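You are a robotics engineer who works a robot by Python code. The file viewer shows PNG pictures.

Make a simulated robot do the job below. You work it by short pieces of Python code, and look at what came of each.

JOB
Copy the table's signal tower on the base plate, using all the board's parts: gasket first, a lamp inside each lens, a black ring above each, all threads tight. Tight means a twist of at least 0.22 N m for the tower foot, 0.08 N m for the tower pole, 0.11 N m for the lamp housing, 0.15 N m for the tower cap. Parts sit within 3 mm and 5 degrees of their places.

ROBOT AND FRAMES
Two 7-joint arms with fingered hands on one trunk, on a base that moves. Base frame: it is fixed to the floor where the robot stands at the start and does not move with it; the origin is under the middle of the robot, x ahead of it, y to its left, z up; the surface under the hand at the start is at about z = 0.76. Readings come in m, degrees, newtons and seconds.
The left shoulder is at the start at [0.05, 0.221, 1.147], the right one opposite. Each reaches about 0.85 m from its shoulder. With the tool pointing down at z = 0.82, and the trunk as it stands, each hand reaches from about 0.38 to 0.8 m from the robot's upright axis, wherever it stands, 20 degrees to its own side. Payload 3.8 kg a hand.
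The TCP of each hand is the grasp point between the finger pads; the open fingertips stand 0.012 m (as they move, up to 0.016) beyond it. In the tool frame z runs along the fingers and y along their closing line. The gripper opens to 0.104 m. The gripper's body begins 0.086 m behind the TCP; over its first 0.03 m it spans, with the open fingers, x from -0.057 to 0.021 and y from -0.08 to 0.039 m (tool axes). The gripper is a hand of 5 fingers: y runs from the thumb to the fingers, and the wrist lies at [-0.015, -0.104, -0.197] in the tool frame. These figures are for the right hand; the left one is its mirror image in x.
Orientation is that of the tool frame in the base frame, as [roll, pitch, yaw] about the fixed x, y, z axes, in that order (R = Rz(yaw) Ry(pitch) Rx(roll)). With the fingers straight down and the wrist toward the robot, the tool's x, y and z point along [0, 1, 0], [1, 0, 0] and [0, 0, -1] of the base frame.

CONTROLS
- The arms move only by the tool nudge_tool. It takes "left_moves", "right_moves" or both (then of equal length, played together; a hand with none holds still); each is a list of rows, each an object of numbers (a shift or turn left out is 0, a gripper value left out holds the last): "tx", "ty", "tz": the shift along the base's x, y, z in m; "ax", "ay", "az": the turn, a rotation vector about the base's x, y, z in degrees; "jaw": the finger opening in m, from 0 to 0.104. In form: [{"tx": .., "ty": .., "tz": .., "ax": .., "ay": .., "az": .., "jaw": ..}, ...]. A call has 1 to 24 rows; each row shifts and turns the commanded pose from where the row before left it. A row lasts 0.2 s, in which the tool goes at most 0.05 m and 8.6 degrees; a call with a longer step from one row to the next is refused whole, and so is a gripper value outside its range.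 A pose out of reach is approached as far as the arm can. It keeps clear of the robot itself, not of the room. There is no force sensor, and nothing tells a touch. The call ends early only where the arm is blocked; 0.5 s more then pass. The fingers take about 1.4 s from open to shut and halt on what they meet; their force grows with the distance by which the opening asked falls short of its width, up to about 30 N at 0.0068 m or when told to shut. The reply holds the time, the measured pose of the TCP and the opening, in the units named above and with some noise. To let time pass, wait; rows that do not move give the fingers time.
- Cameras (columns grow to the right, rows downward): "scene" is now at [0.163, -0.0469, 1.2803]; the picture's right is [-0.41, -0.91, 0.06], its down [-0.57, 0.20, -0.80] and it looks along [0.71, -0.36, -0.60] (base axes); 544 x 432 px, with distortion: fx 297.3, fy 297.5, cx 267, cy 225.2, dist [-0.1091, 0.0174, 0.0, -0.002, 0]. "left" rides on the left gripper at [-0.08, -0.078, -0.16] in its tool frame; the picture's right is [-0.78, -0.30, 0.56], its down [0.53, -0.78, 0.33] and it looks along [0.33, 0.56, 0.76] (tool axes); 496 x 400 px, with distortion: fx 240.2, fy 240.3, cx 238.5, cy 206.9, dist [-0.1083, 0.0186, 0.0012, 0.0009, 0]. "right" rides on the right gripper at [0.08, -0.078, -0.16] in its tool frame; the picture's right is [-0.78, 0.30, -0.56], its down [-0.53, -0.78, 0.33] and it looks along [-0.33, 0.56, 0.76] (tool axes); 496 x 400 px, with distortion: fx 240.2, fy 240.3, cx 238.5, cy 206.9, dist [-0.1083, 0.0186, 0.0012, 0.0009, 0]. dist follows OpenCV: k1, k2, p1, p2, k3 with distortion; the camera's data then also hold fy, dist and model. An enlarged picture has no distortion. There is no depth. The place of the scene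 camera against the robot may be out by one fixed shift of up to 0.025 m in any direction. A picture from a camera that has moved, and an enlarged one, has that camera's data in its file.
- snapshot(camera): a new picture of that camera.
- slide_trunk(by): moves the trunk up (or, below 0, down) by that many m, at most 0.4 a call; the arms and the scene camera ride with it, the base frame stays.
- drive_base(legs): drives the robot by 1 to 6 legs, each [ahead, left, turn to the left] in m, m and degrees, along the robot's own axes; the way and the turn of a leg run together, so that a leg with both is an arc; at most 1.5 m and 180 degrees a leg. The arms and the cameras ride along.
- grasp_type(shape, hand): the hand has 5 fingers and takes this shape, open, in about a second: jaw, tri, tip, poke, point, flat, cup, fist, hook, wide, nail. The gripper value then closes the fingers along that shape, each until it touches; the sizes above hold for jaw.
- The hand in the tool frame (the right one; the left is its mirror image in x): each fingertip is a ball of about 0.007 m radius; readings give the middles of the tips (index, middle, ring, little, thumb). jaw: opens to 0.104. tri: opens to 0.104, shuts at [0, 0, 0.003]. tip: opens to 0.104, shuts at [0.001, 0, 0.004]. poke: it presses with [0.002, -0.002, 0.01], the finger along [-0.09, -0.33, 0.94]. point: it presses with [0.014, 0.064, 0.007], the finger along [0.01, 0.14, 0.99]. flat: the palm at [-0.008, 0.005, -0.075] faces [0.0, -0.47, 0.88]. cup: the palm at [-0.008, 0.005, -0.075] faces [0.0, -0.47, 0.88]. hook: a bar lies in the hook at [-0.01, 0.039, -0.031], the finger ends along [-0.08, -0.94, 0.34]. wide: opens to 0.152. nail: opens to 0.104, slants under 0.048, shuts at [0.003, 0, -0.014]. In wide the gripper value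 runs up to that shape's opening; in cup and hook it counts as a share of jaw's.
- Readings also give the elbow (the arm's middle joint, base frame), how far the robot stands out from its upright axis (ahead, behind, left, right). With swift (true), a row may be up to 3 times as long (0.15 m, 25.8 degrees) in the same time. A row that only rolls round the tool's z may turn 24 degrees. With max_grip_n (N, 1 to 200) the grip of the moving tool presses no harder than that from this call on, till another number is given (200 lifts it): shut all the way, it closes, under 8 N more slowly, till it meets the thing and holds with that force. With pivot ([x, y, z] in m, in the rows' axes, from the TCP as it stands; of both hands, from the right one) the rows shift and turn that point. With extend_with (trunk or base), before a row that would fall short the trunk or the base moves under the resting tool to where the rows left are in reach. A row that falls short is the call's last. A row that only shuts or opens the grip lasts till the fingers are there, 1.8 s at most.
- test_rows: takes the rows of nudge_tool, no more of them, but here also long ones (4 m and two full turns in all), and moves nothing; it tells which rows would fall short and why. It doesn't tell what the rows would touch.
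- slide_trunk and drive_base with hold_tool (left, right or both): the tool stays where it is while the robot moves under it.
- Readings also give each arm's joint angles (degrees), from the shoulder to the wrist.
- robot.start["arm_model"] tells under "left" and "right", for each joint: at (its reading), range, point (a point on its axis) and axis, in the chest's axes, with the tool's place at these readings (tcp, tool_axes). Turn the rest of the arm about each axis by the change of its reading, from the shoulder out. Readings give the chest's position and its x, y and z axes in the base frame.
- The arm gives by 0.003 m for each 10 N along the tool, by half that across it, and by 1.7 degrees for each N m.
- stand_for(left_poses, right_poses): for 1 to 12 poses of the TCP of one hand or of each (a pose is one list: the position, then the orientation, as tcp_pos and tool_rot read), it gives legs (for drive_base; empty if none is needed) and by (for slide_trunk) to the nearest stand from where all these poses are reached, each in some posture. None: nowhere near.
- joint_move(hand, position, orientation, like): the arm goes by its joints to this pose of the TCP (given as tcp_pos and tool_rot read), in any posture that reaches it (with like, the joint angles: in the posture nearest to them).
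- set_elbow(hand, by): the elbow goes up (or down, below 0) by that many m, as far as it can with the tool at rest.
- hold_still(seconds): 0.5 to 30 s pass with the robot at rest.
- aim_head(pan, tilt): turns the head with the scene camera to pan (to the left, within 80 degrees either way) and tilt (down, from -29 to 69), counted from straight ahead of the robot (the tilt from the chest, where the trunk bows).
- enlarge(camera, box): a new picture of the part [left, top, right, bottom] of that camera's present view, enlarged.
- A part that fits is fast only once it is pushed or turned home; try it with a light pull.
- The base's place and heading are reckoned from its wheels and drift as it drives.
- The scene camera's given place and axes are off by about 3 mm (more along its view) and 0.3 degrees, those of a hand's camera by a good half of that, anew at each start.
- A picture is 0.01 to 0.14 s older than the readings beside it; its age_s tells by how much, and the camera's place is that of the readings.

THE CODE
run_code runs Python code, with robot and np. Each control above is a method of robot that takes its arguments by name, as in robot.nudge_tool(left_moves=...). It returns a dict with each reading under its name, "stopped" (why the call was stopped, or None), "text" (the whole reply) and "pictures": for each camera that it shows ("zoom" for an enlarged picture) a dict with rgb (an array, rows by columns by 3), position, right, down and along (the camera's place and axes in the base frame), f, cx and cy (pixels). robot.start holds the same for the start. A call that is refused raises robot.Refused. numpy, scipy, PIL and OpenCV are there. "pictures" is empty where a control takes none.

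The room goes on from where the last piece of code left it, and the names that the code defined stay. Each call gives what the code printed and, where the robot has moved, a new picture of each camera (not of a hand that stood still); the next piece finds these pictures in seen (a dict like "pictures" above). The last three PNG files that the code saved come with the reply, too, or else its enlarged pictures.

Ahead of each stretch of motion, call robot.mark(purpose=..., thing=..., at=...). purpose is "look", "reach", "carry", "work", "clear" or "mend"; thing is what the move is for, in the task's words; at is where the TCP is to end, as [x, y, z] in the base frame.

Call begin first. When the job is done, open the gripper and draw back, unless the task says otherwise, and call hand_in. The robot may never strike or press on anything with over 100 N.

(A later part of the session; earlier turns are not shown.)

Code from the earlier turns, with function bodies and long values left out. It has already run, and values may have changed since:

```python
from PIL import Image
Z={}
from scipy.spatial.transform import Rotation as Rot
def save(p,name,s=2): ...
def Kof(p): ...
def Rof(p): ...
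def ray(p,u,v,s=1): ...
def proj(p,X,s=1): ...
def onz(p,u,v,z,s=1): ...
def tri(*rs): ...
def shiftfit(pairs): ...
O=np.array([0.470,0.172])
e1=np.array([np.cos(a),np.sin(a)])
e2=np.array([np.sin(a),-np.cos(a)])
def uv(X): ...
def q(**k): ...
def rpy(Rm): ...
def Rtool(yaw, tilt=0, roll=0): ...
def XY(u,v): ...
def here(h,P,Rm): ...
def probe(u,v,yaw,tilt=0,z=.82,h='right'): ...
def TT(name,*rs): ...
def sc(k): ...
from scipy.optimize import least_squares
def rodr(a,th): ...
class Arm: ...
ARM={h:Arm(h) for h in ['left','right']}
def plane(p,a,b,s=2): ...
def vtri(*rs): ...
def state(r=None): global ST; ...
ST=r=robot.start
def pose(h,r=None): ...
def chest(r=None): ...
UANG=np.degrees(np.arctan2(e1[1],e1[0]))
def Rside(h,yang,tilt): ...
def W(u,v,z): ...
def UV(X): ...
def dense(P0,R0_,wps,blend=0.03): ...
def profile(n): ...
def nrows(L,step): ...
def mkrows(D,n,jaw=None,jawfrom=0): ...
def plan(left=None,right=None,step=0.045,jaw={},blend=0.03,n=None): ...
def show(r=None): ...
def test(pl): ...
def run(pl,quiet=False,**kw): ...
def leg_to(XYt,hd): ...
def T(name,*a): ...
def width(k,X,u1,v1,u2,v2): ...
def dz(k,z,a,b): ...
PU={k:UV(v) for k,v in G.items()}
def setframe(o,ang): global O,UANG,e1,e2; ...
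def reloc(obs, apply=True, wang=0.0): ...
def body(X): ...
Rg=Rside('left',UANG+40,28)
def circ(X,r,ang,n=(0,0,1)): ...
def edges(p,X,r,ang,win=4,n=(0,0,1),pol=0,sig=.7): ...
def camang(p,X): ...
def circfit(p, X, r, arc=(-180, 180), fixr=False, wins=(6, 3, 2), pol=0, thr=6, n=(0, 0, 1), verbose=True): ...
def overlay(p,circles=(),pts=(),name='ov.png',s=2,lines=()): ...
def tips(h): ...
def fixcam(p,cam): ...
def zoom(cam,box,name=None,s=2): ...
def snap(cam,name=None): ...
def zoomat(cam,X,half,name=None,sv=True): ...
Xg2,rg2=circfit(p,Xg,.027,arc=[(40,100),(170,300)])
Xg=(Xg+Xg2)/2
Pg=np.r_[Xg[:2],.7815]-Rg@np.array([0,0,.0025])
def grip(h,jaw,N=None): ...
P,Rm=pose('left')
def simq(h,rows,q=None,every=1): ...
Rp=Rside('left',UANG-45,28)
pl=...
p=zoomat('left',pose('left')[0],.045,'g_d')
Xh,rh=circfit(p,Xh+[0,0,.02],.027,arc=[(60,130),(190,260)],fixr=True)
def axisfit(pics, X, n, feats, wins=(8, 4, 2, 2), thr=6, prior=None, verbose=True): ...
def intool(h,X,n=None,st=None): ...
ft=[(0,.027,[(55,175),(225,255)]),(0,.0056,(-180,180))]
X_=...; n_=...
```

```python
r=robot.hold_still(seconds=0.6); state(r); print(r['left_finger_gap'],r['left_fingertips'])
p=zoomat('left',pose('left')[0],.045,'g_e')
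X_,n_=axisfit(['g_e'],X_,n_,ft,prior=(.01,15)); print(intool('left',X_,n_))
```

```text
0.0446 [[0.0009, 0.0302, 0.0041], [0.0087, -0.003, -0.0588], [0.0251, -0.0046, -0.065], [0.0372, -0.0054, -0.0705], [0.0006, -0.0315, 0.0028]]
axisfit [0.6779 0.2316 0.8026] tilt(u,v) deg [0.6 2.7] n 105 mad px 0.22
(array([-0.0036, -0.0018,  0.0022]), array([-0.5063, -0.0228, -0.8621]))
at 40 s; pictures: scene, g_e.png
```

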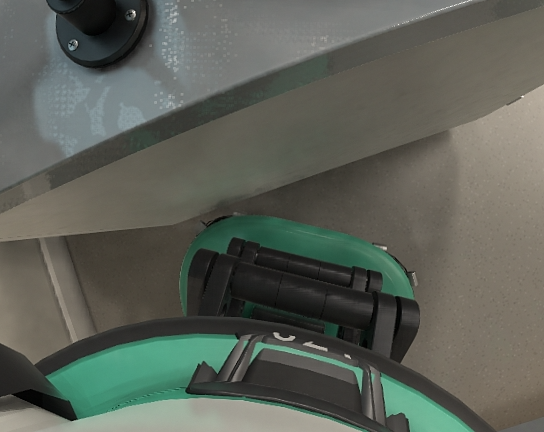

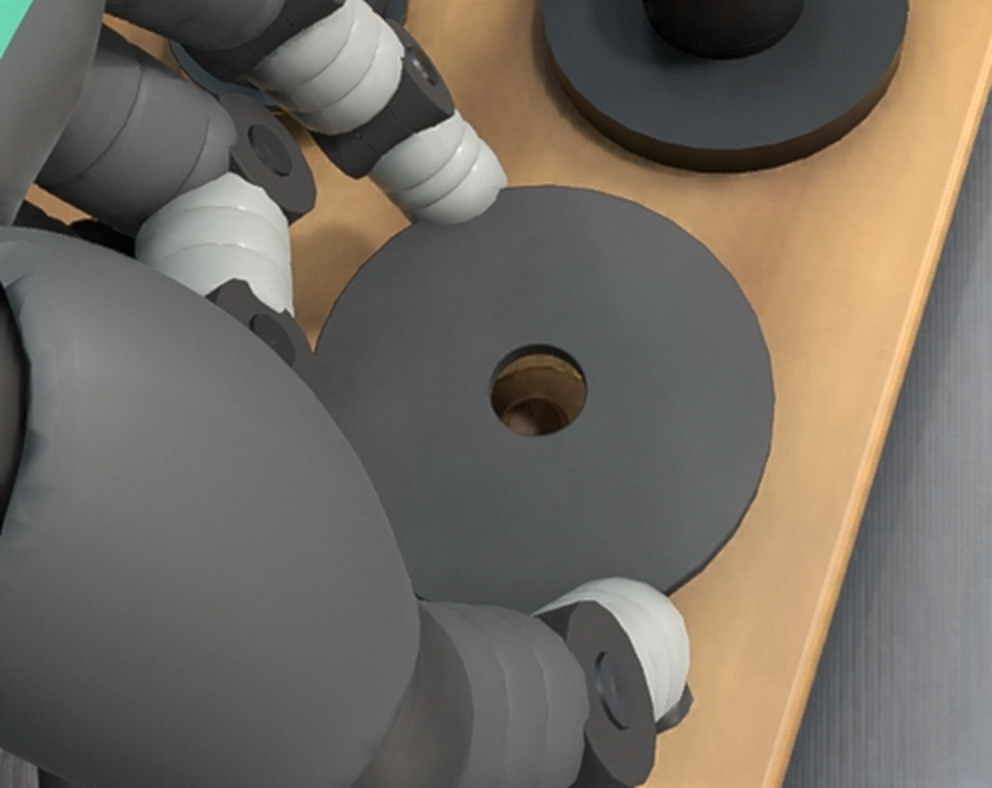

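```python
robot.mark(purpose='carry',thing='gasket',at=list(W(.244,.186,.79)))
hg,ng=intool('left',X_,n_)
def level(Rm,nt):
    # smallest turn of Rm that makes the held axis nt (tool frame) vertical
    n=Rm@nt; ax=np.cross(n,[0,0,1.]); s=np.linalg.norm(ax); return Rot.from_rotvec(ax/s*np.arcsin(s)).as_matrix()@Rm if s>1e-9 else Rm
Rp=level(Rside('left',UANG-45,28),ng)
Pp=W(*PU['stud'][:2],.806)-Rp@hg
pl=plan(left=[(W(.58,.19,.875),Rside('left',UANG+30,28)),(W(.37,.15,.875),Rside('left',UANG-20,28)),(Pp,Rp)],blend=.06,step=.04)
t=test(pl);print(t[:200])
if t.startswith('every'): run(pl)
p=zoomat('left',W(*PU['stud']),.045,'g_f'); overlay(p,[],[W(*PU['stud'])])
snap('left','g_g');
```

```text
every row is in reach
left fingertips at the last pose, as now bent (base frame): [[0.582, -0.144, 0.802], [0.614, -0.105, 0.851], [0.63, -0.099, 0.849], [0.643, -0.096, 0.848], [0.57, -0.084, 0.804]]
left uvz [0.2486 0.1849 0.8077] rot [-178.2, 30.4, 12.3] gap 0.0445 q [109.2, 121.6, -63.2, 122.5, 136.7, -68.1, -2.3] elbow [-0.0213 -0.1252  0.9064]
right uvz [-0.1099  0.8411  0.8645] rot [179.9, -0.1, 24.7] gap 0.1036 q [86.8, 123.0, -28.0, 126.1, 113.0, -67.8, 18.2] elbow [-0.508   0.6972  0.97  ]
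t 44.2 base uv [-0.3005  0.2695] hd -65.2 chest [0.1258, 0.0108, 0.8869] pitch 31.2 trunk [0.002, 0.458] out [0.537, 0.362, 0.546, 0.548] stopped None
at 44 s; pictures: scene, left, g_f.png, ov.png, g_g.png
```

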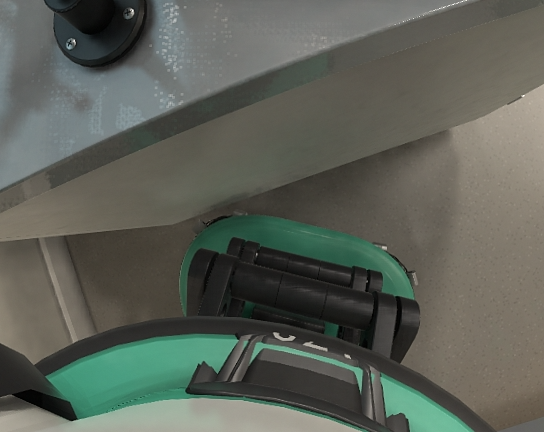

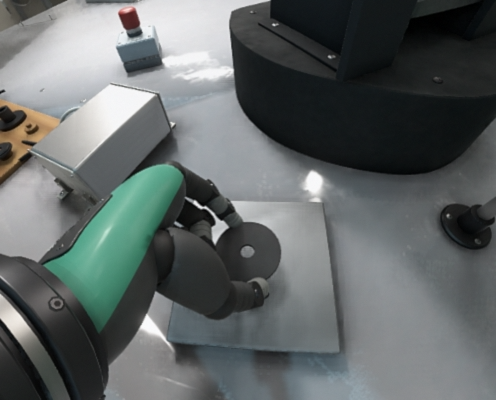

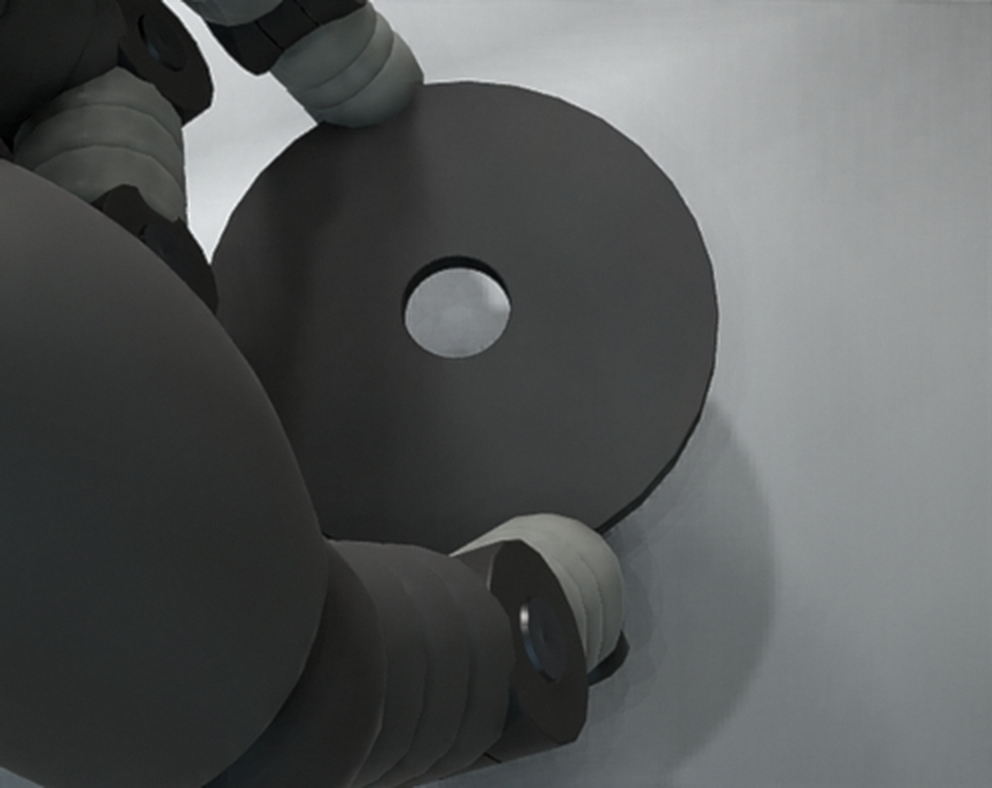

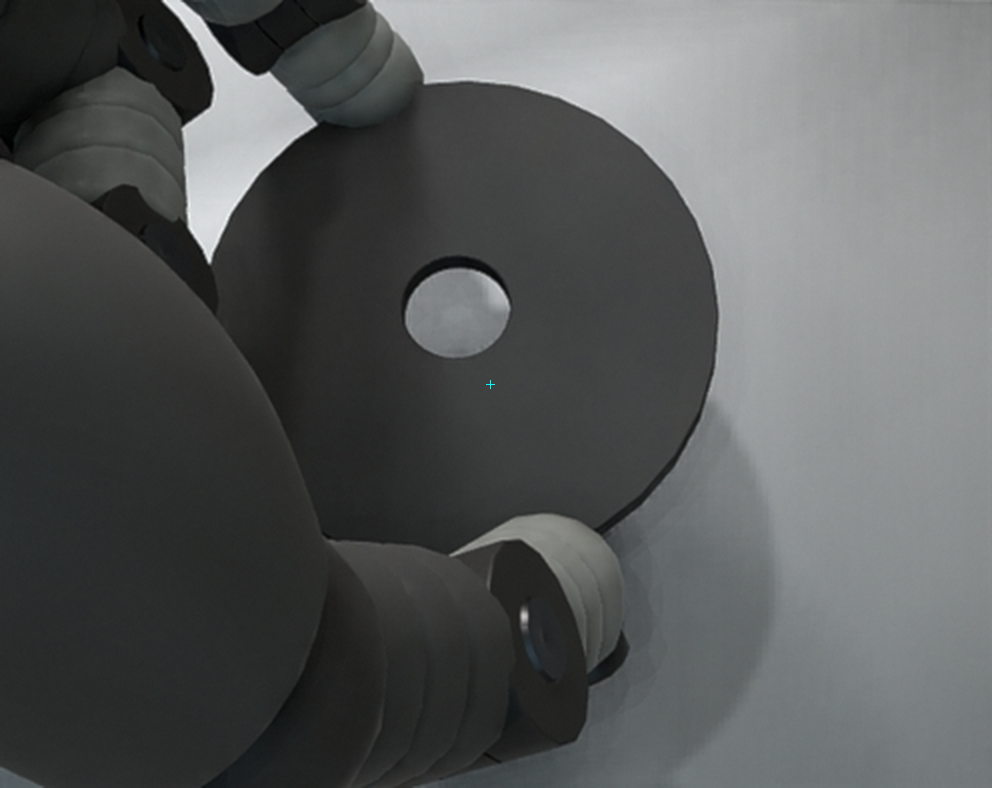

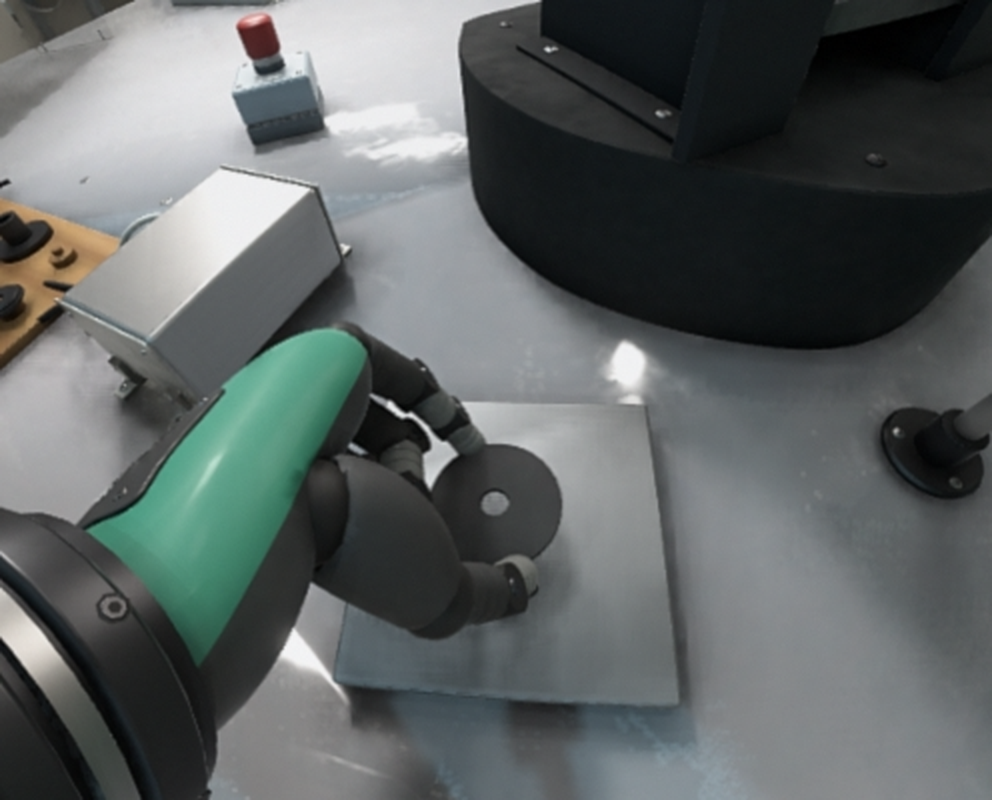

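```python
zoom('left',[145,322,195,362],'c1');zoom('left',[314,332,364,372],'c4');zoom('left',[298,182,348,222],'c3')
im=np.hstack([Z[k]['rgb'] for k in ['c1','c4','c3']]); Image.fromarray(im).save('cc.png')
for k in ['c1','c4','c3']: print(k,Z[k]['rgb'].shape,proj(Z[k],W(*PU['p'+k])))
import os
for k in ['c1','c4','c3']: os.remove(k+'.png')
```

```text
c1 (394, 496, 3) [[202.3414 178.7569]]
c4 (394, 496, 3) [[203.7136 201.5077]]
c3 (394, 496, 3) [[217.2277 216.0641]]
at 44 s; pictures: cc.png
```

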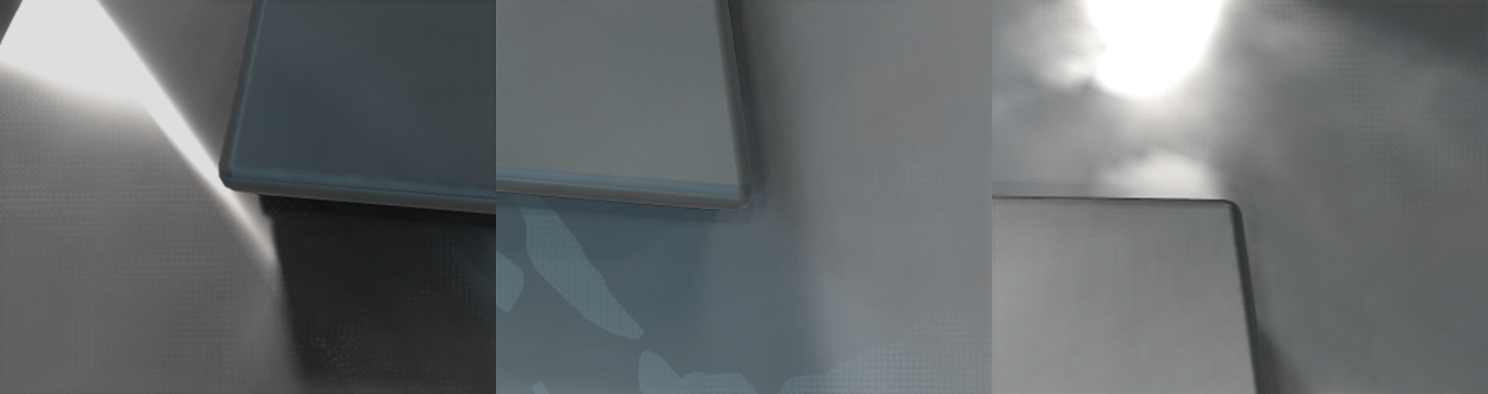

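```python
for z in [.769,.771,.773]:
    a1,a4,a3=onz(Z['c1'],217,190,z),onz(Z['c4'],257,210,z),onz(Z['c3'],249,200,z)
    print(z,UV(a1),UV(a4),UV(a3),np.linalg.norm(a1-a4),np.linalg.norm(a3-a4),'centre',UV((a1+a3)/2))
P,Rm=pose('left')
X_,n_=axisfit(['g_f'],P+Rm@hg,Rm@ng,ft,prior=(.01,15)); print(intool('left',X_,n_))
print(PU['stud'],(PU['pc1']+PU['pc3'])/2)
```

```text
0.769 [0.2792 0.094  0.769 ] [0.1489 0.1511 0.769 ] [0.2057 0.2827 0.769 ] 0.14235339782408105 0.14332353146606822 centre [0.2425 0.1884 0.769 ]
0.771 [0.2786 0.0943 0.771 ] [0.1494 0.1509 0.771 ] [0.2057 0.2812 0.771 ] 0.1410497105321883 0.14201095958891194 centre [0.2422 0.1878 0.771 ]
0.773 [0.2779 0.0945 0.773 ] [0.1499 0.1506 0.773 ] [0.2057 0.2798 0.773 ] 0.1397460232402954 0.14069838771175572 centre [0.2418 0.1872 0.773 ]
axisfit [0.2449 0.1843 0.8095] tilt(u,v) deg [-1.4  6.7] n 32 mad px 0.31
(array([-0.0027, -0.0031, -0.0004]), array([-0.5892,  0.038 , -0.8071]))
[0.2437 0.1857 0.7843] [0.2441 0.1856 0.7725]
at 44 s; pictures: none, as the robot has not moved
```

```python
X_,n_=axisfit(['g_f'],onz(Z['g_f'],456,307,(P+Rm@hg)[2],2),Rm@ng,ft,prior=(.01,15)); print(intool('left',X_,n_),hg,ng)
overlay('g_f',[(X_,.027,n_),(X_,.0056,n_)],[W(.242,.1875,.784)])
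```

```text
axisfit [0.2465 0.1848 0.8067] tilt(u,v) deg [1.2 0.2] n 97 mad px 0.24
(array([-0.0006, -0.0016,  0.0016]), array([-0.4956, -0.0093, -0.8685])) [-0.0036 -0.0018  0.0022] [-0.5063 -0.0228 -0.8621]
at 44 s; pictures: ov.png
```

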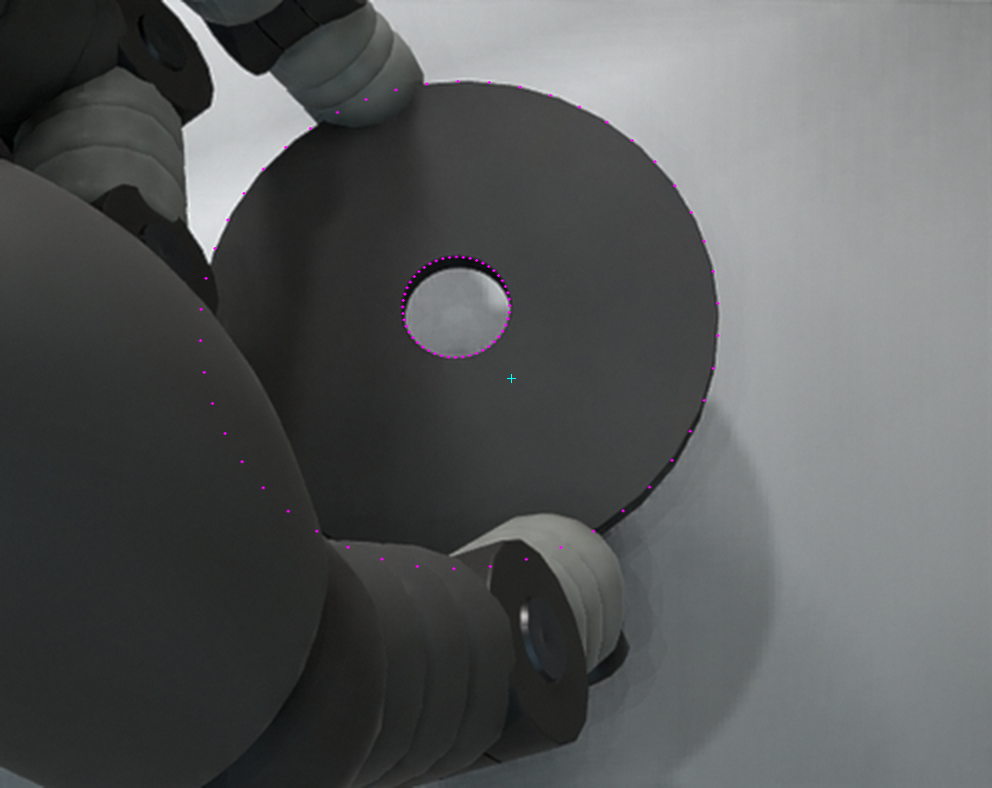

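```python
def shift(h,d,step=.01,quiet=True,dR=None,**kw):
    P,Rm=pose(h); return run(plan(**{h:[(P+np.array(d),Rm if dR is None else dR@Rm)]},step=step),quiet=quiet,**kw)
shift('left',W(.242,.1875,.790)-X_,step=.008,quiet=False)
p=zoomat('left',W(.242,.1875,.788),.03,'g_h')
X_,n_=axisfit(['g_h'],W(.242,.1875,.790),n_,ft,wins=(12,6,3,2),prior=(.01,15)); print(intool('left',X_,n_))
zoomat('left',W(.242,.1875,.788),.01,'g_i');
```

```text
left uvz [0.2448 0.1877 0.7896] rot [-178.2, 30.4, 12.3] gap 0.0445 q [108.9, 122.9, -66.1, 124.8, 136.2, -65.2, -3.8] elbow [-0.0273 -0.1299  0.9062]
right uvz [-0.1099  0.8411  0.8645] rot [179.9, -0.1, 24.7] gap 0.1036 q [86.8, 123.0, -28.0, 126.1, 113.0, -67.8, 18.2] elbow [-0.508   0.6972  0.97  ]
t 45.2 base uv [-0.3005  0.2695] hd -65.2 chest [0.1258, 0.0109, 0.8869] pitch 31.2 trunk [0.002, 0.458] out [0.537, 0.362, 0.542, 0.548] stopped None
axisfit [0.2431 0.1881 0.7888] tilt(u,v) deg [0.9 0.6] n 103 mad px 0.43
(array([-0.0009, -0.0009,  0.0015]), array([-0.5033, -0.0079, -0.8641]))
at 45 s; pictures: scene, left, g_h.png, g_i.png
```

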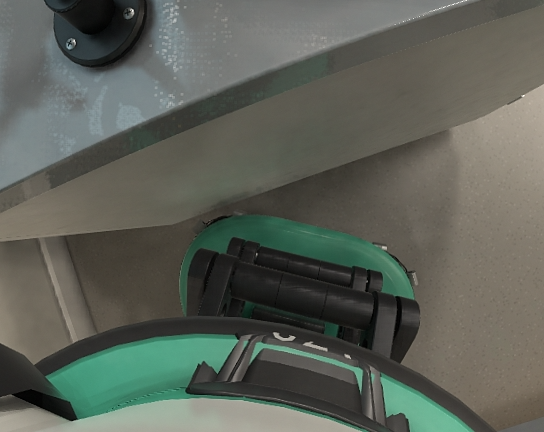

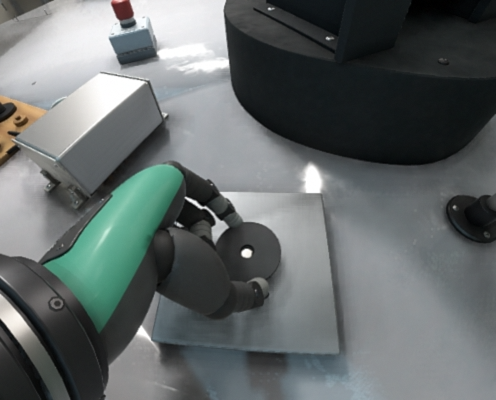

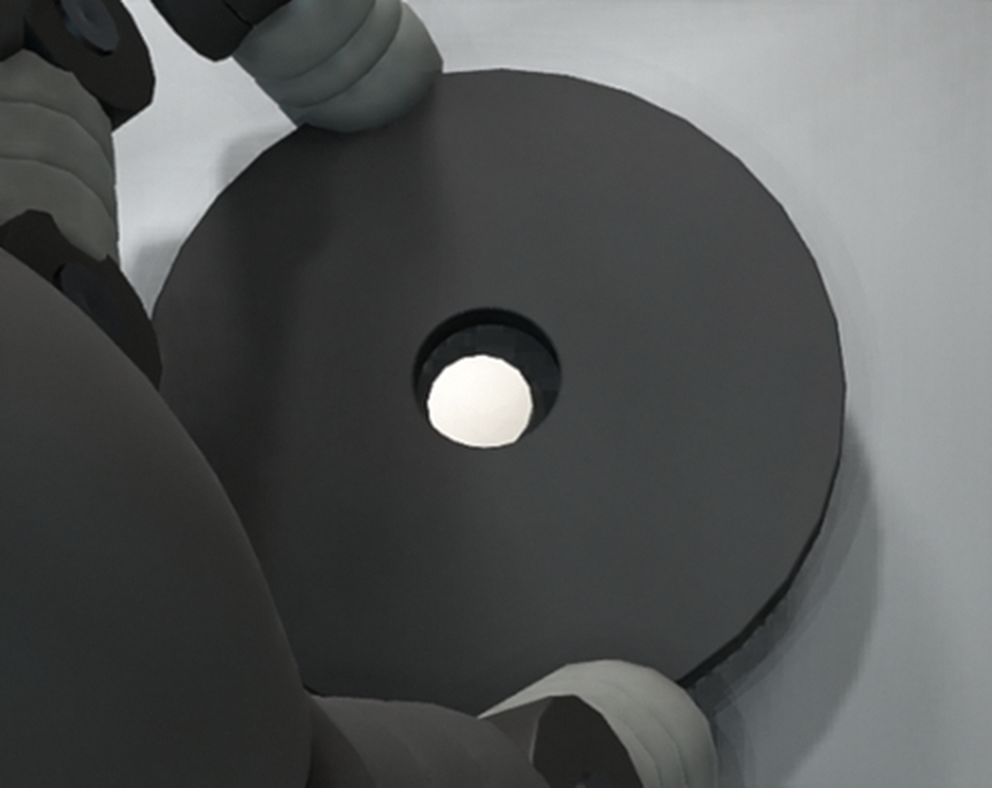

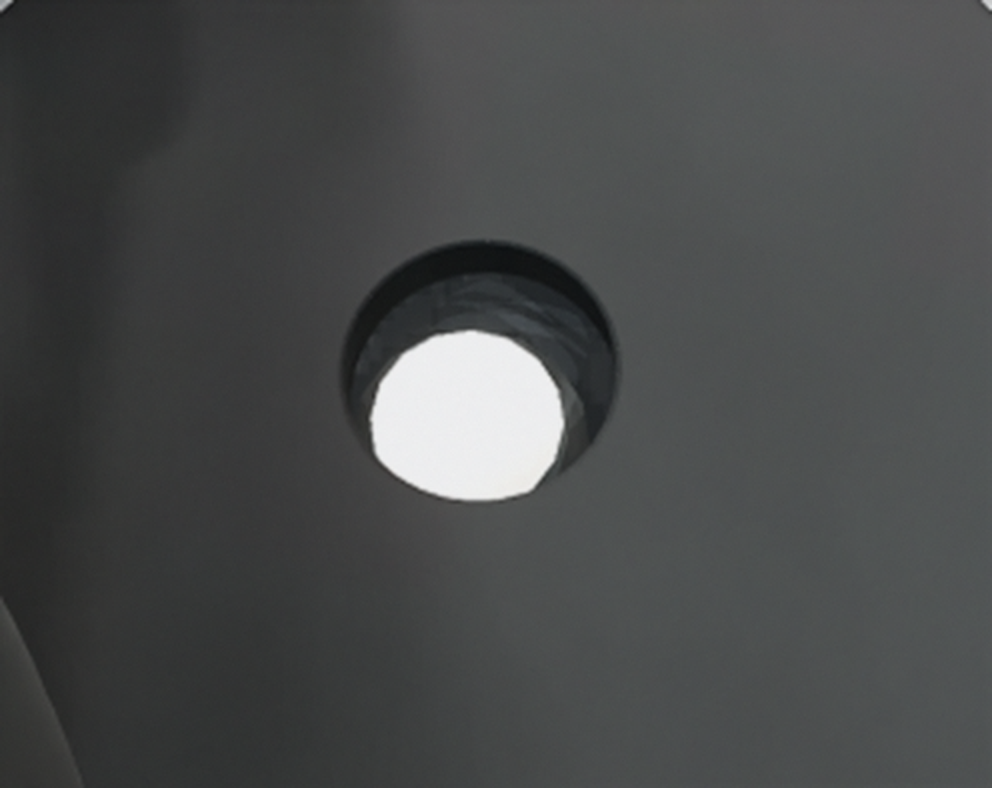

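```python
Xs,rs=circfit('g_i',onz(Z['g_i'],467,424,.7835,2),.004,arc=(60,300),wins=(10,5,3))
d=Xs-X_; print(d)
d[2]=.7822-X_[2]
shift('left',[d[0],d[1],-.001],step=.004); shift('left',[0,0,d[2]+.001],step=.003,quiet=False)
p=zoomat('left',Xs,.03,'g_j')
X_,n_=axisfit(['g_j'],X_+d,n_,ft,wins=(12,6,3,2),prior=(.01,15)); print(intool('left',X_,n_)); print([UV(t) for t in tips('left')[[0,4]]])
```

```text
circle [0.2437 0.1876 0.7835] dia 8.03 n 60 mad 0.02
[ 0.0008  0.0001 -0.0053]
left uvz [0.2459 0.1859 0.7866] rot [-178.6, 30.5, 12.2] gap 0.0446 q [109.0, 123.2, -66.9, 124.9, 136.2, -64.5, -4.6] elbow [-0.0296 -0.1315  0.9097]
right uvz [-0.1103  0.8411  0.8646] rot [179.9, -0.1, 24.7] gap 0.1036 q [86.8, 123.0, -28.0, 126.1, 113.0, -67.8, 18.2] elbow [-0.508   0.6972  0.97  ]
t 46.3 base uv [-0.3005  0.2695] hd -65.2 chest [0.1253, 0.0112, 0.8871] pitch 31.1 trunk [0.002, 0.458] out [0.537, 0.362, 0.543, 0.548] stopped None
axisfit [0.2435 0.1877 0.7839] tilt(u,v) deg [-2.5  3.1] n 55 mad px 0.34
(array([-0.0012, -0.0003,  0.0038]), array([-0.5661, -0.0137, -0.8243]))
[array([0.2652, 0.2078, 0.7826]), array([0.2229, 0.1643, 0.7845])]
at 46 s; pictures: scene, g_j.png
```

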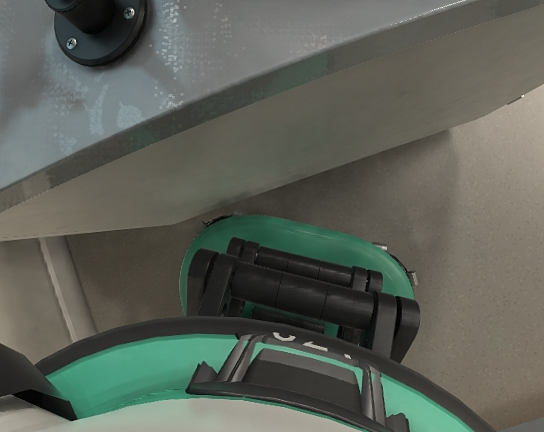

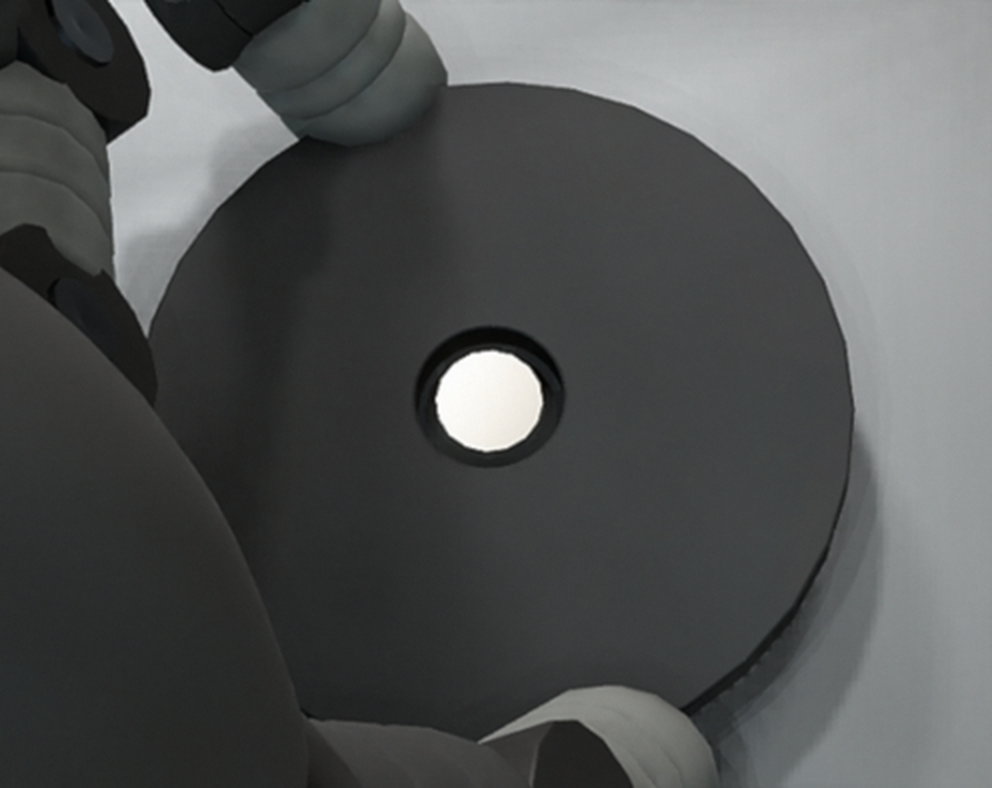

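```python
shift('left',[0,0,-.0015],step=.003)
robot.mark(purpose='clear',thing='gasket',at=list(pose('left')[0]+[0,0,.03]))
grip('left',.066)
p=zoomat('left',Xs,.035,'g_k')
X_,n_=axisfit(['g_k'],np.r_[Xs[:2],.775],(0,0,1),ft[:1],wins=(12,6,3,2),prior=(.01,15)); overlay(p,[(X_,.027,n_)],[Xs]); show()
```

```text
left gap 0.0701 tips [[-0.0002, 0.0469, 0.003], [0.009, -0.0022, -0.0471], [-0.001, -0.0425, 0.0023]] None
axisfit [0.241  0.1847 0.7789] tilt(u,v) deg [ 0.5 -1.9] n 31 mad px 0.10
left uvz [0.2435 0.1874 0.7848] rot [-179.0, 30.5, 11.8] gap 0.0701 q [109.2, 123.6, -67.5, 125.2, 136.4, -64.3, -5.2] elbow [-0.0298 -0.1297  0.9062]
right uvz [-0.11    0.841   0.8643] rot [179.9, -0.1, 24.7] gap 0.1036 q [86.8, 123.0, -28.0, 126.1, 113.0, -67.8, 18.2] elbow [-0.508   0.6972  0.97  ]
t 48.7 base uv [-0.3005  0.2695] hd -65.2 chest [0.1257, 0.012, 0.8866] pitch 31.1 trunk [0.002, 0.458] out [0.536, 0.362, 0.544, 0.548] stopped None
at 49 s; pictures: scene, left, g_k.png, ov.png
```

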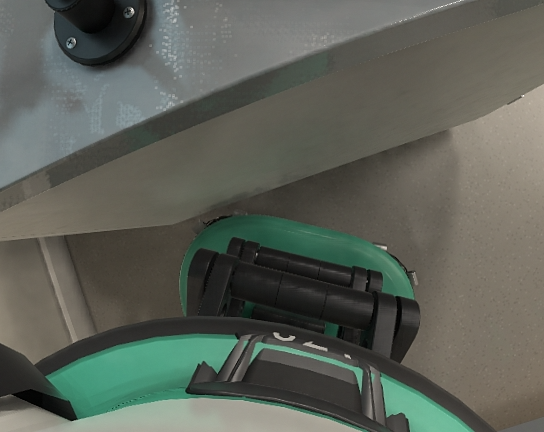

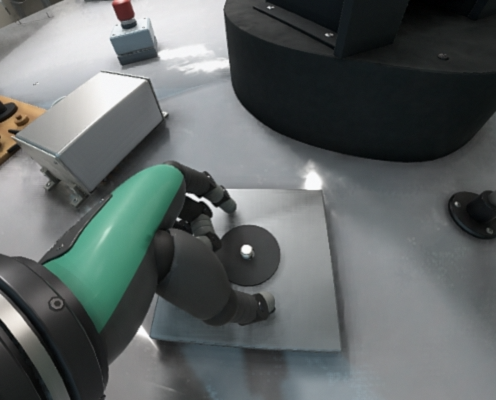

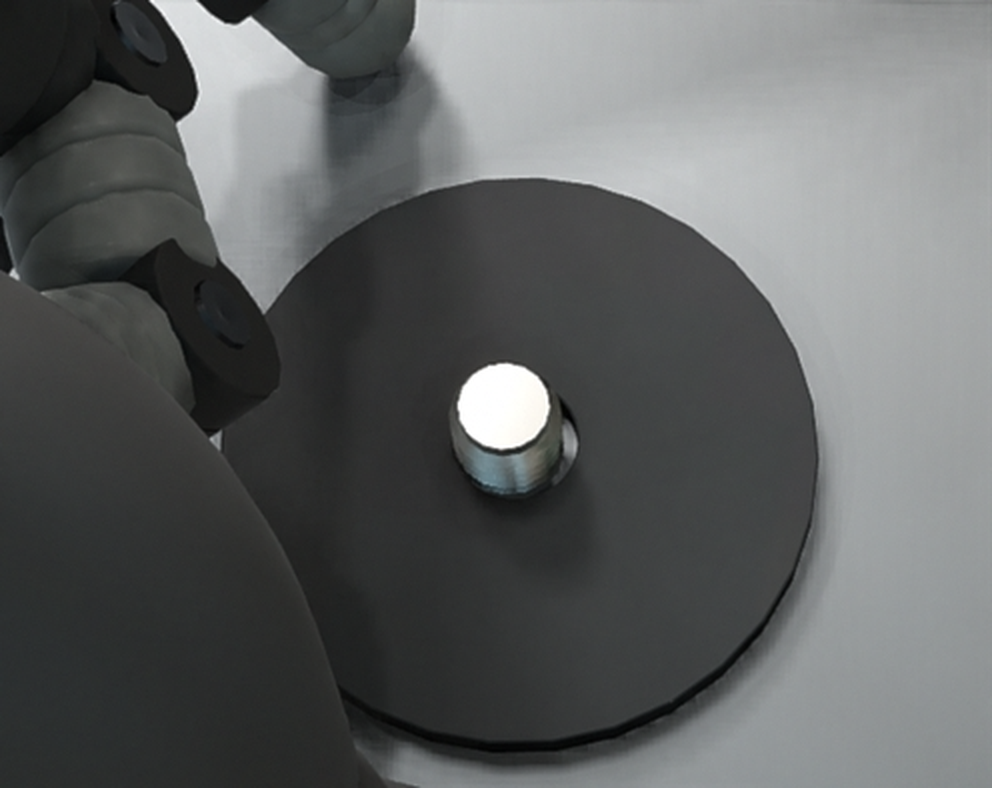

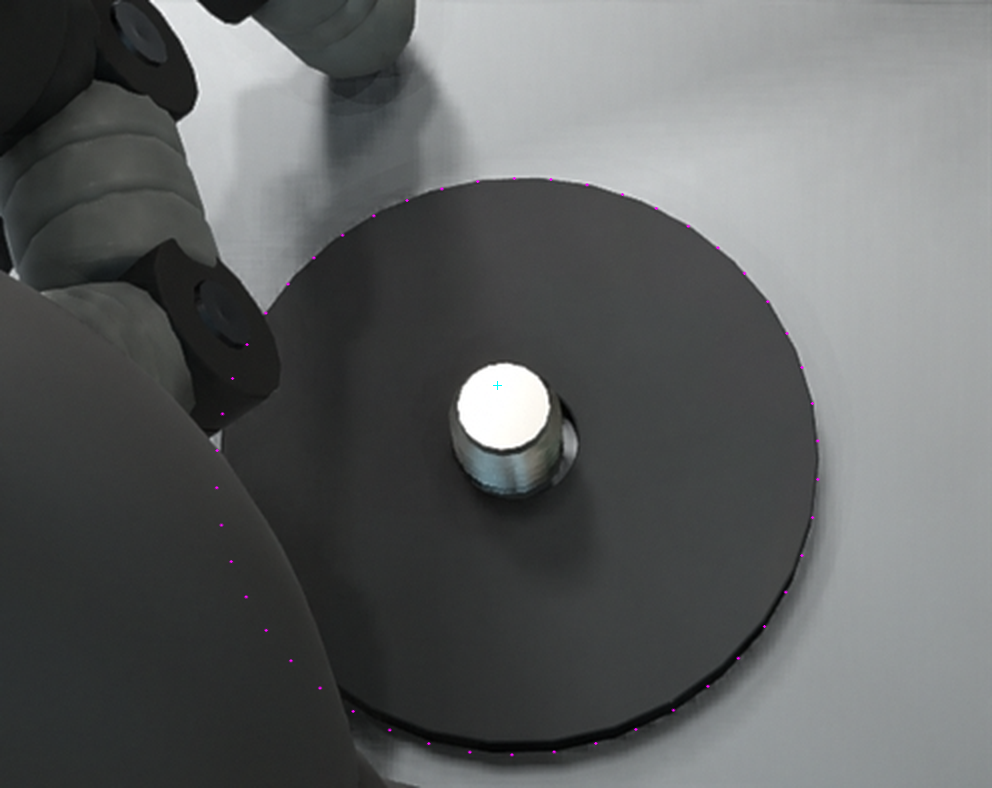

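```python
def handspheres(h,gap,shape='tip'):
    g=gap/2+.0075; C=[]
    def ch(pts,name):
        for (a_,ra),(b_,rb) in zip(pts[:-1],pts[1:]):
            for t in np.linspace(0,1,5): C.append((np.array(a_)*(1-t)+np.array(b_)*t,ra*(1-t)+rb*t,name))
    yp=.030+.45*g
    ix=0 if shape=='tip' else -.007
    ch([((-.009,.036,-.068),.012),((-.005+ix/2,yp,-.030),.009),((-.002+ix,(yp+g)/2+.002,-.011),.008)],'index')
    C.append((np.array([ix,g,.0035]),.007,'tip'))
    if shape=='tip': ch([((.008,.038,-.069),.012),((.010,.035,-.028),.009),((.010,.008,-.025),.0085),((.009,-.003,-.047),.007)],'middle')
    else:
        ch([((.008,.038,-.069),.012),((.010,yp,-.029),.009),((.010,(yp+g)/2+.002,-.011),.008)],'middle'); C.append((np.array([.010,g,.0035]),.007,'tip'))
    ch([((.026,.035,-.071),.012),((.026,.030,-.032),.009),((.026,.005,-.032),.008),((.025,-.006,-.055),.007)],'ring')
    ch([((.045,.028,-.078),.012),((.042,.025,-.043),.008),((.040,.004,-.042),.0075),((.036,-.008,-.061),.007)],'little')
    for x in [-.004,.018,.040]: ch([((x,.026,-.078),.017),((x*.8+.003,-.04,-.118),.021)],'palm')
    ch([((-.004,-.032,-.095),.02),((-.001,-.028-.45*g,-.052),.015),((0,-.012-.85*g,-.02),.0105)],'thumb'); C.append((np.array([0,-g,.003]),.008,'tip'))
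    ch([((.015,-.06,-.138),.04),((.015,-.104,-.197),.048)],'wrist')
    ch([((-.02,-.085,-.172),.015),((-.08,-.082,-.168),.015)],'cam'); C.append((np.array([-.085,-.086,-.171]),.03,'cam'))
    Pn=np.array([c[0] for c in C]); 
    if h=='right': Pn[:,0]*=-1
    return Pn,np.array([c[1] for c in C]),[c[2] for c in C]
CYL={}  # name: (u,v,r,z0,z1)
for k in ['blue','green','yellow','red']: CYL[k]=(*PU[k][:2],.0185,.772,.824)
for i in '1234': CYL['lamp'+i]=(*PU['lamp'+i][:2],.0087,.772,.817); CYL['ring'+i]=(*PU['ring'+i][:2],.0187,.772,.788)
CYL.update(footfl=(.755,.2275,.027,.772,.779),foot=(.755,.2275,.012,.772,.801),gped=(.681,.2275,.009,.772,.784),brass=(.8265,.2272,.0116,.772,.781),cap=(.887,.229,.0187,.772,.795),pole=(.9126,.0685,.0075,.772,.948),polesock=(.9126,.0685,.013,.772,.803),housing=(.913,.138,.0187,.772,.798),rod=(.913,.138,.003,.772,1.01),model=(.059,.3213,.02,.76,1.18),postA=(.52,-.165,.035,0,1.5),postB=(.89,-.19,.035,0,1.5),estop=(.68,.49,.05,.76,.85))
BOX=dict(table=((0,1.505),(0,.944),(0,.76)),board=((.625,.945),(.03,.267),(.76,.772)),plate=((.15,.335),(.095,.28),(.76,.773)),box=((.38,.54),(.17,.33),(.76,.835)),screen=((-.14,1.56),(-.2,-.085),(1.16,2)),wall=((-2,3),(-1,-.42),(0,3)),turn=((.07,.5),(.34,.9),(.76,.97)),dash=((1.0,1.55),(.16,.9),(.99,1.5)))
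def clear_pts(U,rad,names,skip=(),tipskip=(),top=4):
    out=[]; tipm=np.array([n=='tip' for n in names])
    for k,(u,v,r,z0,z1) in CYL.items():
        if k in skip: continue
        dr=np.hypot(U[:,0]-u,U[:,1]-v)-r; dz_=np.maximum(z0-U[:,2],U[:,2]-z1)
        d=np.hypot(np.maximum(dr,0),np.maximum(dz_,0))+np.minimum(np.maximum(dr,dz_),0)-rad
        if k in tipskip: d=np.where(tipm,1,d)
        i=d.argmin(); out.append((round(float(d[i])*1000,1),k,names[i]))
    for k,b_ in BOX.items():
        if k in skip: continue
        b_=np.array(b_); dd=np.maximum(b_[:,0]-U,U-b_[:,1]); d=np.linalg.norm(np.maximum(dd,0),axis=1)+np.minimum(dd.max(1),0)-rad
        i=d.argmin(); out.append((round(float(d[i])*1000,1),k,names[i]))
    return sorted(out)[:top]
def UVs(X): X=np.atleast_2d(X); return np.c_[(X[:,:2]-O)@e1,(X[:,:2]-O)@e2,X[:,2]]
def clear(h,P,Rm,gap,shape='tip',**k):
    Pn,rad,names=handspheres(h,gap,shape); return clear_pts(UVs(P+Pn@Rm.T),rad,names,**k)
def Rgr(h,yang,ty,tx=0):
    # as Rside, then the closing line is tipped by tx (thumb lower)
    Rm=Rside(h,yang,ty); f=Rot.from_euler('z',yang,degrees=True).apply([0,1,0]); return Rot.from_rotvec(-f*np.radians(tx)).as_matrix()@Rm
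def shoulder(h):
    Pc,Rc=chest(); return Pc+Rc@ARM[h].p[1]
def wristoff(h): return np.array([.015 if h=='left' else -.015,-.1045,-.1972])
print(UV(shoulder('left')))
Xf=W(.755,.2275,.793)
for ty in [35,40,45,50,55]:
  for tx in [0,6,12,18]:
    best=None
    for ya in range(25,75,3):
        Rm=Rgr('left',UANG+ya,ty,tx); P=Xf-Rm@[0,0,.0035]; d=np.linalg.norm(P+Rm@wristoff('left')-shoulder('left'))
        if best is None or d<best[0]: best=(d,ya,P,Rm)
    print(ty,tx,'dist %.4f'%best[0],best[1],clear('left',best[2],best[3],.036,tipskip=['foot'],top=3))
```

```text
[-0.0524  0.1594  0.8663]
35 0 dist 0.6508 46 [(6.4, 'footfl', 'tip'), (8.3, 'foot', 'middle'), (10.2, 'ring2', 'ring')]
35 6 dist 0.6391 43 [(3.7, 'footfl', 'tip'), (8.3, 'foot', 'middle'), (10.7, 'board', 'tip')]
35 12 dist 0.6277 40 [(1.1, 'footfl', 'tip'), (8.1, 'board', 'tip'), (8.4, 'foot', 'middle')]
35 18 dist 0.6169 37 [(-1.5, 'footfl', 'tip'), (5.5, 'board', 'tip'), (8.4, 'foot', 'middle')]
40 0 dist 0.6391 49 [(5.6, 'ring2', 'little'), (6.4, 'footfl', 'tip'), (8.4, 'foot', 'middle')]
40 6 dist 0.6290 46 [(3.7, 'footfl', 'tip'), (7.3, 'ring2', 'little'), (8.3, 'foot', 'middle')]
40 12 dist 0.6191 43 [(1.1, 'footfl', 'tip'), (7.6, 'ring2', 'little'), (8.1, 'board', 'tip')]
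40 18 dist 0.6100 40 [(-1.5, 'footfl', 'tip'), (5.5, 'board', 'tip'), (7.5, 'ring2', 'little')]
45 0 dist 0.6281 52 [(0.2, 'ring2', 'little'), (6.4, 'footfl', 'tip'), (8.6, 'foot', 'middle')]
45 6 dist 0.6195 49 [(2.3, 'ring2', 'little'), (3.7, 'footfl', 'tip'), (8.5, 'foot', 'middle')]
45 12 dist 0.6112 46 [(1.0, 'footfl', 'tip'), (2.9, 'ring2', 'little'), (8.0, 'board', 'tip')]
45 18 dist 0.6036 43 [(-1.5, 'footfl', 'tip'), (2.8, 'ring2', 'little'), (3.4, 'box', 'wrist')]
50 0 dist 0.6179 52 [(-5.3, 'ring2', 'little'), (6.3, 'footfl', 'tip'), (9.1, 'foot', 'middle')]
50 6 dist 0.6107 49 [(-3.1, 'ring2', 'little'), (3.7, 'footfl', 'tip'), (8.9, 'foot', 'middle')]
50 12 dist 0.6040 46 [(-2.3, 'ring2', 'little'), (1.0, 'footfl', 'tip'), (4.2, 'box', 'wrist')]
50 18 dist 0.5980 46 [(-10.3, 'box', 'wrist'), (-1.6, 'footfl', 'tip'), (-1.3, 'ring2', 'little')]
55 0 dist 0.6089 55 [(-10.7, 'ring2', 'little'), (3.8, 'ring1', 'palm'), (5.3, 'board', 'little')]
55 6 dist 0.6030 52 [(-8.2, 'ring2', 'little'), (2.0, 'box', 'wrist'), (3.6, 'footfl', 'tip')]
55 12 dist 0.5977 49 [(-11.0, 'box', 'wrist'), (-6.8, 'ring2', 'little'), (1.0, 'footfl', 'tip')]
55 18 dist 0.5933 49 [(-24.5, 'box', 'wrist'), (-6.2, 'ring2', 'little'), (-1.6, 'footfl', 'tip')]
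at 49 s; pictures: none, as the robot has not moved
```

```python
Rf=Rgr('left',UANG+46,44,10); Xf=W(.755,.2275,.794); Pf=Xf-Rf@[0,0,.0035]
print(np.linalg.norm(Pf+Rf@wristoff('left')-shoulder('left')),clear('left',Pf,Rf,.04,tipskip=['foot']))
P,Rm=pose('left')
wps=[(P+[0,0,.035],None),(W(.37,.15,.875),Rgr('left',UANG-15,30,2)),(W(.58,.19,.875),Rgr('left',UANG+30,38,7)),(W(.70,.218,.835),Rf),(Pf+[0,0,.024]-np.r_[e1,0]*.006,Rf)]
pl=plan(left=wps,jaw={'left':.042},blend=.05,step=.045)
for r_ in pl['left_moves'][:2]: r_.pop('jaw')
def pathclear(h,rows,gap,shape='tip',**k):
    P,Rm=pose(h); worst={}
    for i,r in enumerate(rows):
        for f in (1,2):
            P=P+np.array([r['tx'],r['ty'],r['tz']])/2; Rm=Rot.from_rotvec(np.array([r['ax'],r['ay'],r['az']])/2,degrees=True).as_matrix()@Rm
            for d,o_,n in clear(h,P,Rm,gap,shape,**k):
                if o_ not in worst or d<worst[o_][0]: worst[o_]=(d,n,i)
    return sorted([(v[0],k_,v[1],v[2]) for k_,v in worst.items()])[:5]
print(pathclear('left',pl['left_moves'],.05))
print(test(pl)[:300]); print(test(plan(left=wps+[(Pf,Rf)],blend=.0))[:300]); simq('left',pl['left_moves'],every=4)
```

```text
0.6155544851372258 [(2.6, 'footfl', 'tip'), (4.7, 'ring2', 'little'), (8.9, 'foot', 'middle'), (9.6, 'board', 'tip')]
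[(10.2, 'plate', 'tip', 0), (19.2, 'foot', 'tip', 15), (19.8, 'box', 'tip', 4), (23.2, 'table', 'tip', 0), (27.0, 'footfl', 'tip', 15)]
every row is in reach
left fingertips at the last pose, as now bent (base frame): [[1.017, -0.417, 0.822], [0.955, -0.388, 0.844], [0.948, -0.371, 0.838], [0.945, -0.36, 0.835], [0.931, -0.436, 0.808]]
every row is in reach
left fingertips at the last pose, as now bent (base frame): [[1.022, -0.42, 0.799], [0.96, -0.391, 0.82], [0.953, -0.375, 0.815], [0.95, -0.363, 0.811], [0.936, -0.439, 0.785]]
0 [0.244 0.187 0.803] [109. 123. -64. 124. 137. -67.  -3.] el [-0.028 -0.13   0.906] wr [0.252 0.033 0.967] e 0.0000
4 [0.359 0.154 0.87 ] [100. 116. -49. 110. 123. -62.  21.] el [ 0.007 -0.122  0.924] wr [0.289 0.012 1.03 ] e 0.0000
8 [0.5   0.175 0.875] [ 80.  98. -28. 100.  83. -58.  63.] el [ 0.097 -0.09   0.903] wr [0.356 0.078 1.018] e 0.0000
12 [0.655 0.208 0.85 ] [ 94.  57. -29.  74.  30. -69.  81.] el [0.211 0.042 0.813] wr [0.468 0.176 0.969] e 0.0001
15 [0.747 0.226 0.82 ] [112.  37. -35.  33.  16. -50.  79.] el [0.241 0.147 0.853] wr [0.554 0.211 0.932] e 0.0000
at 49 s; pictures: scene
```

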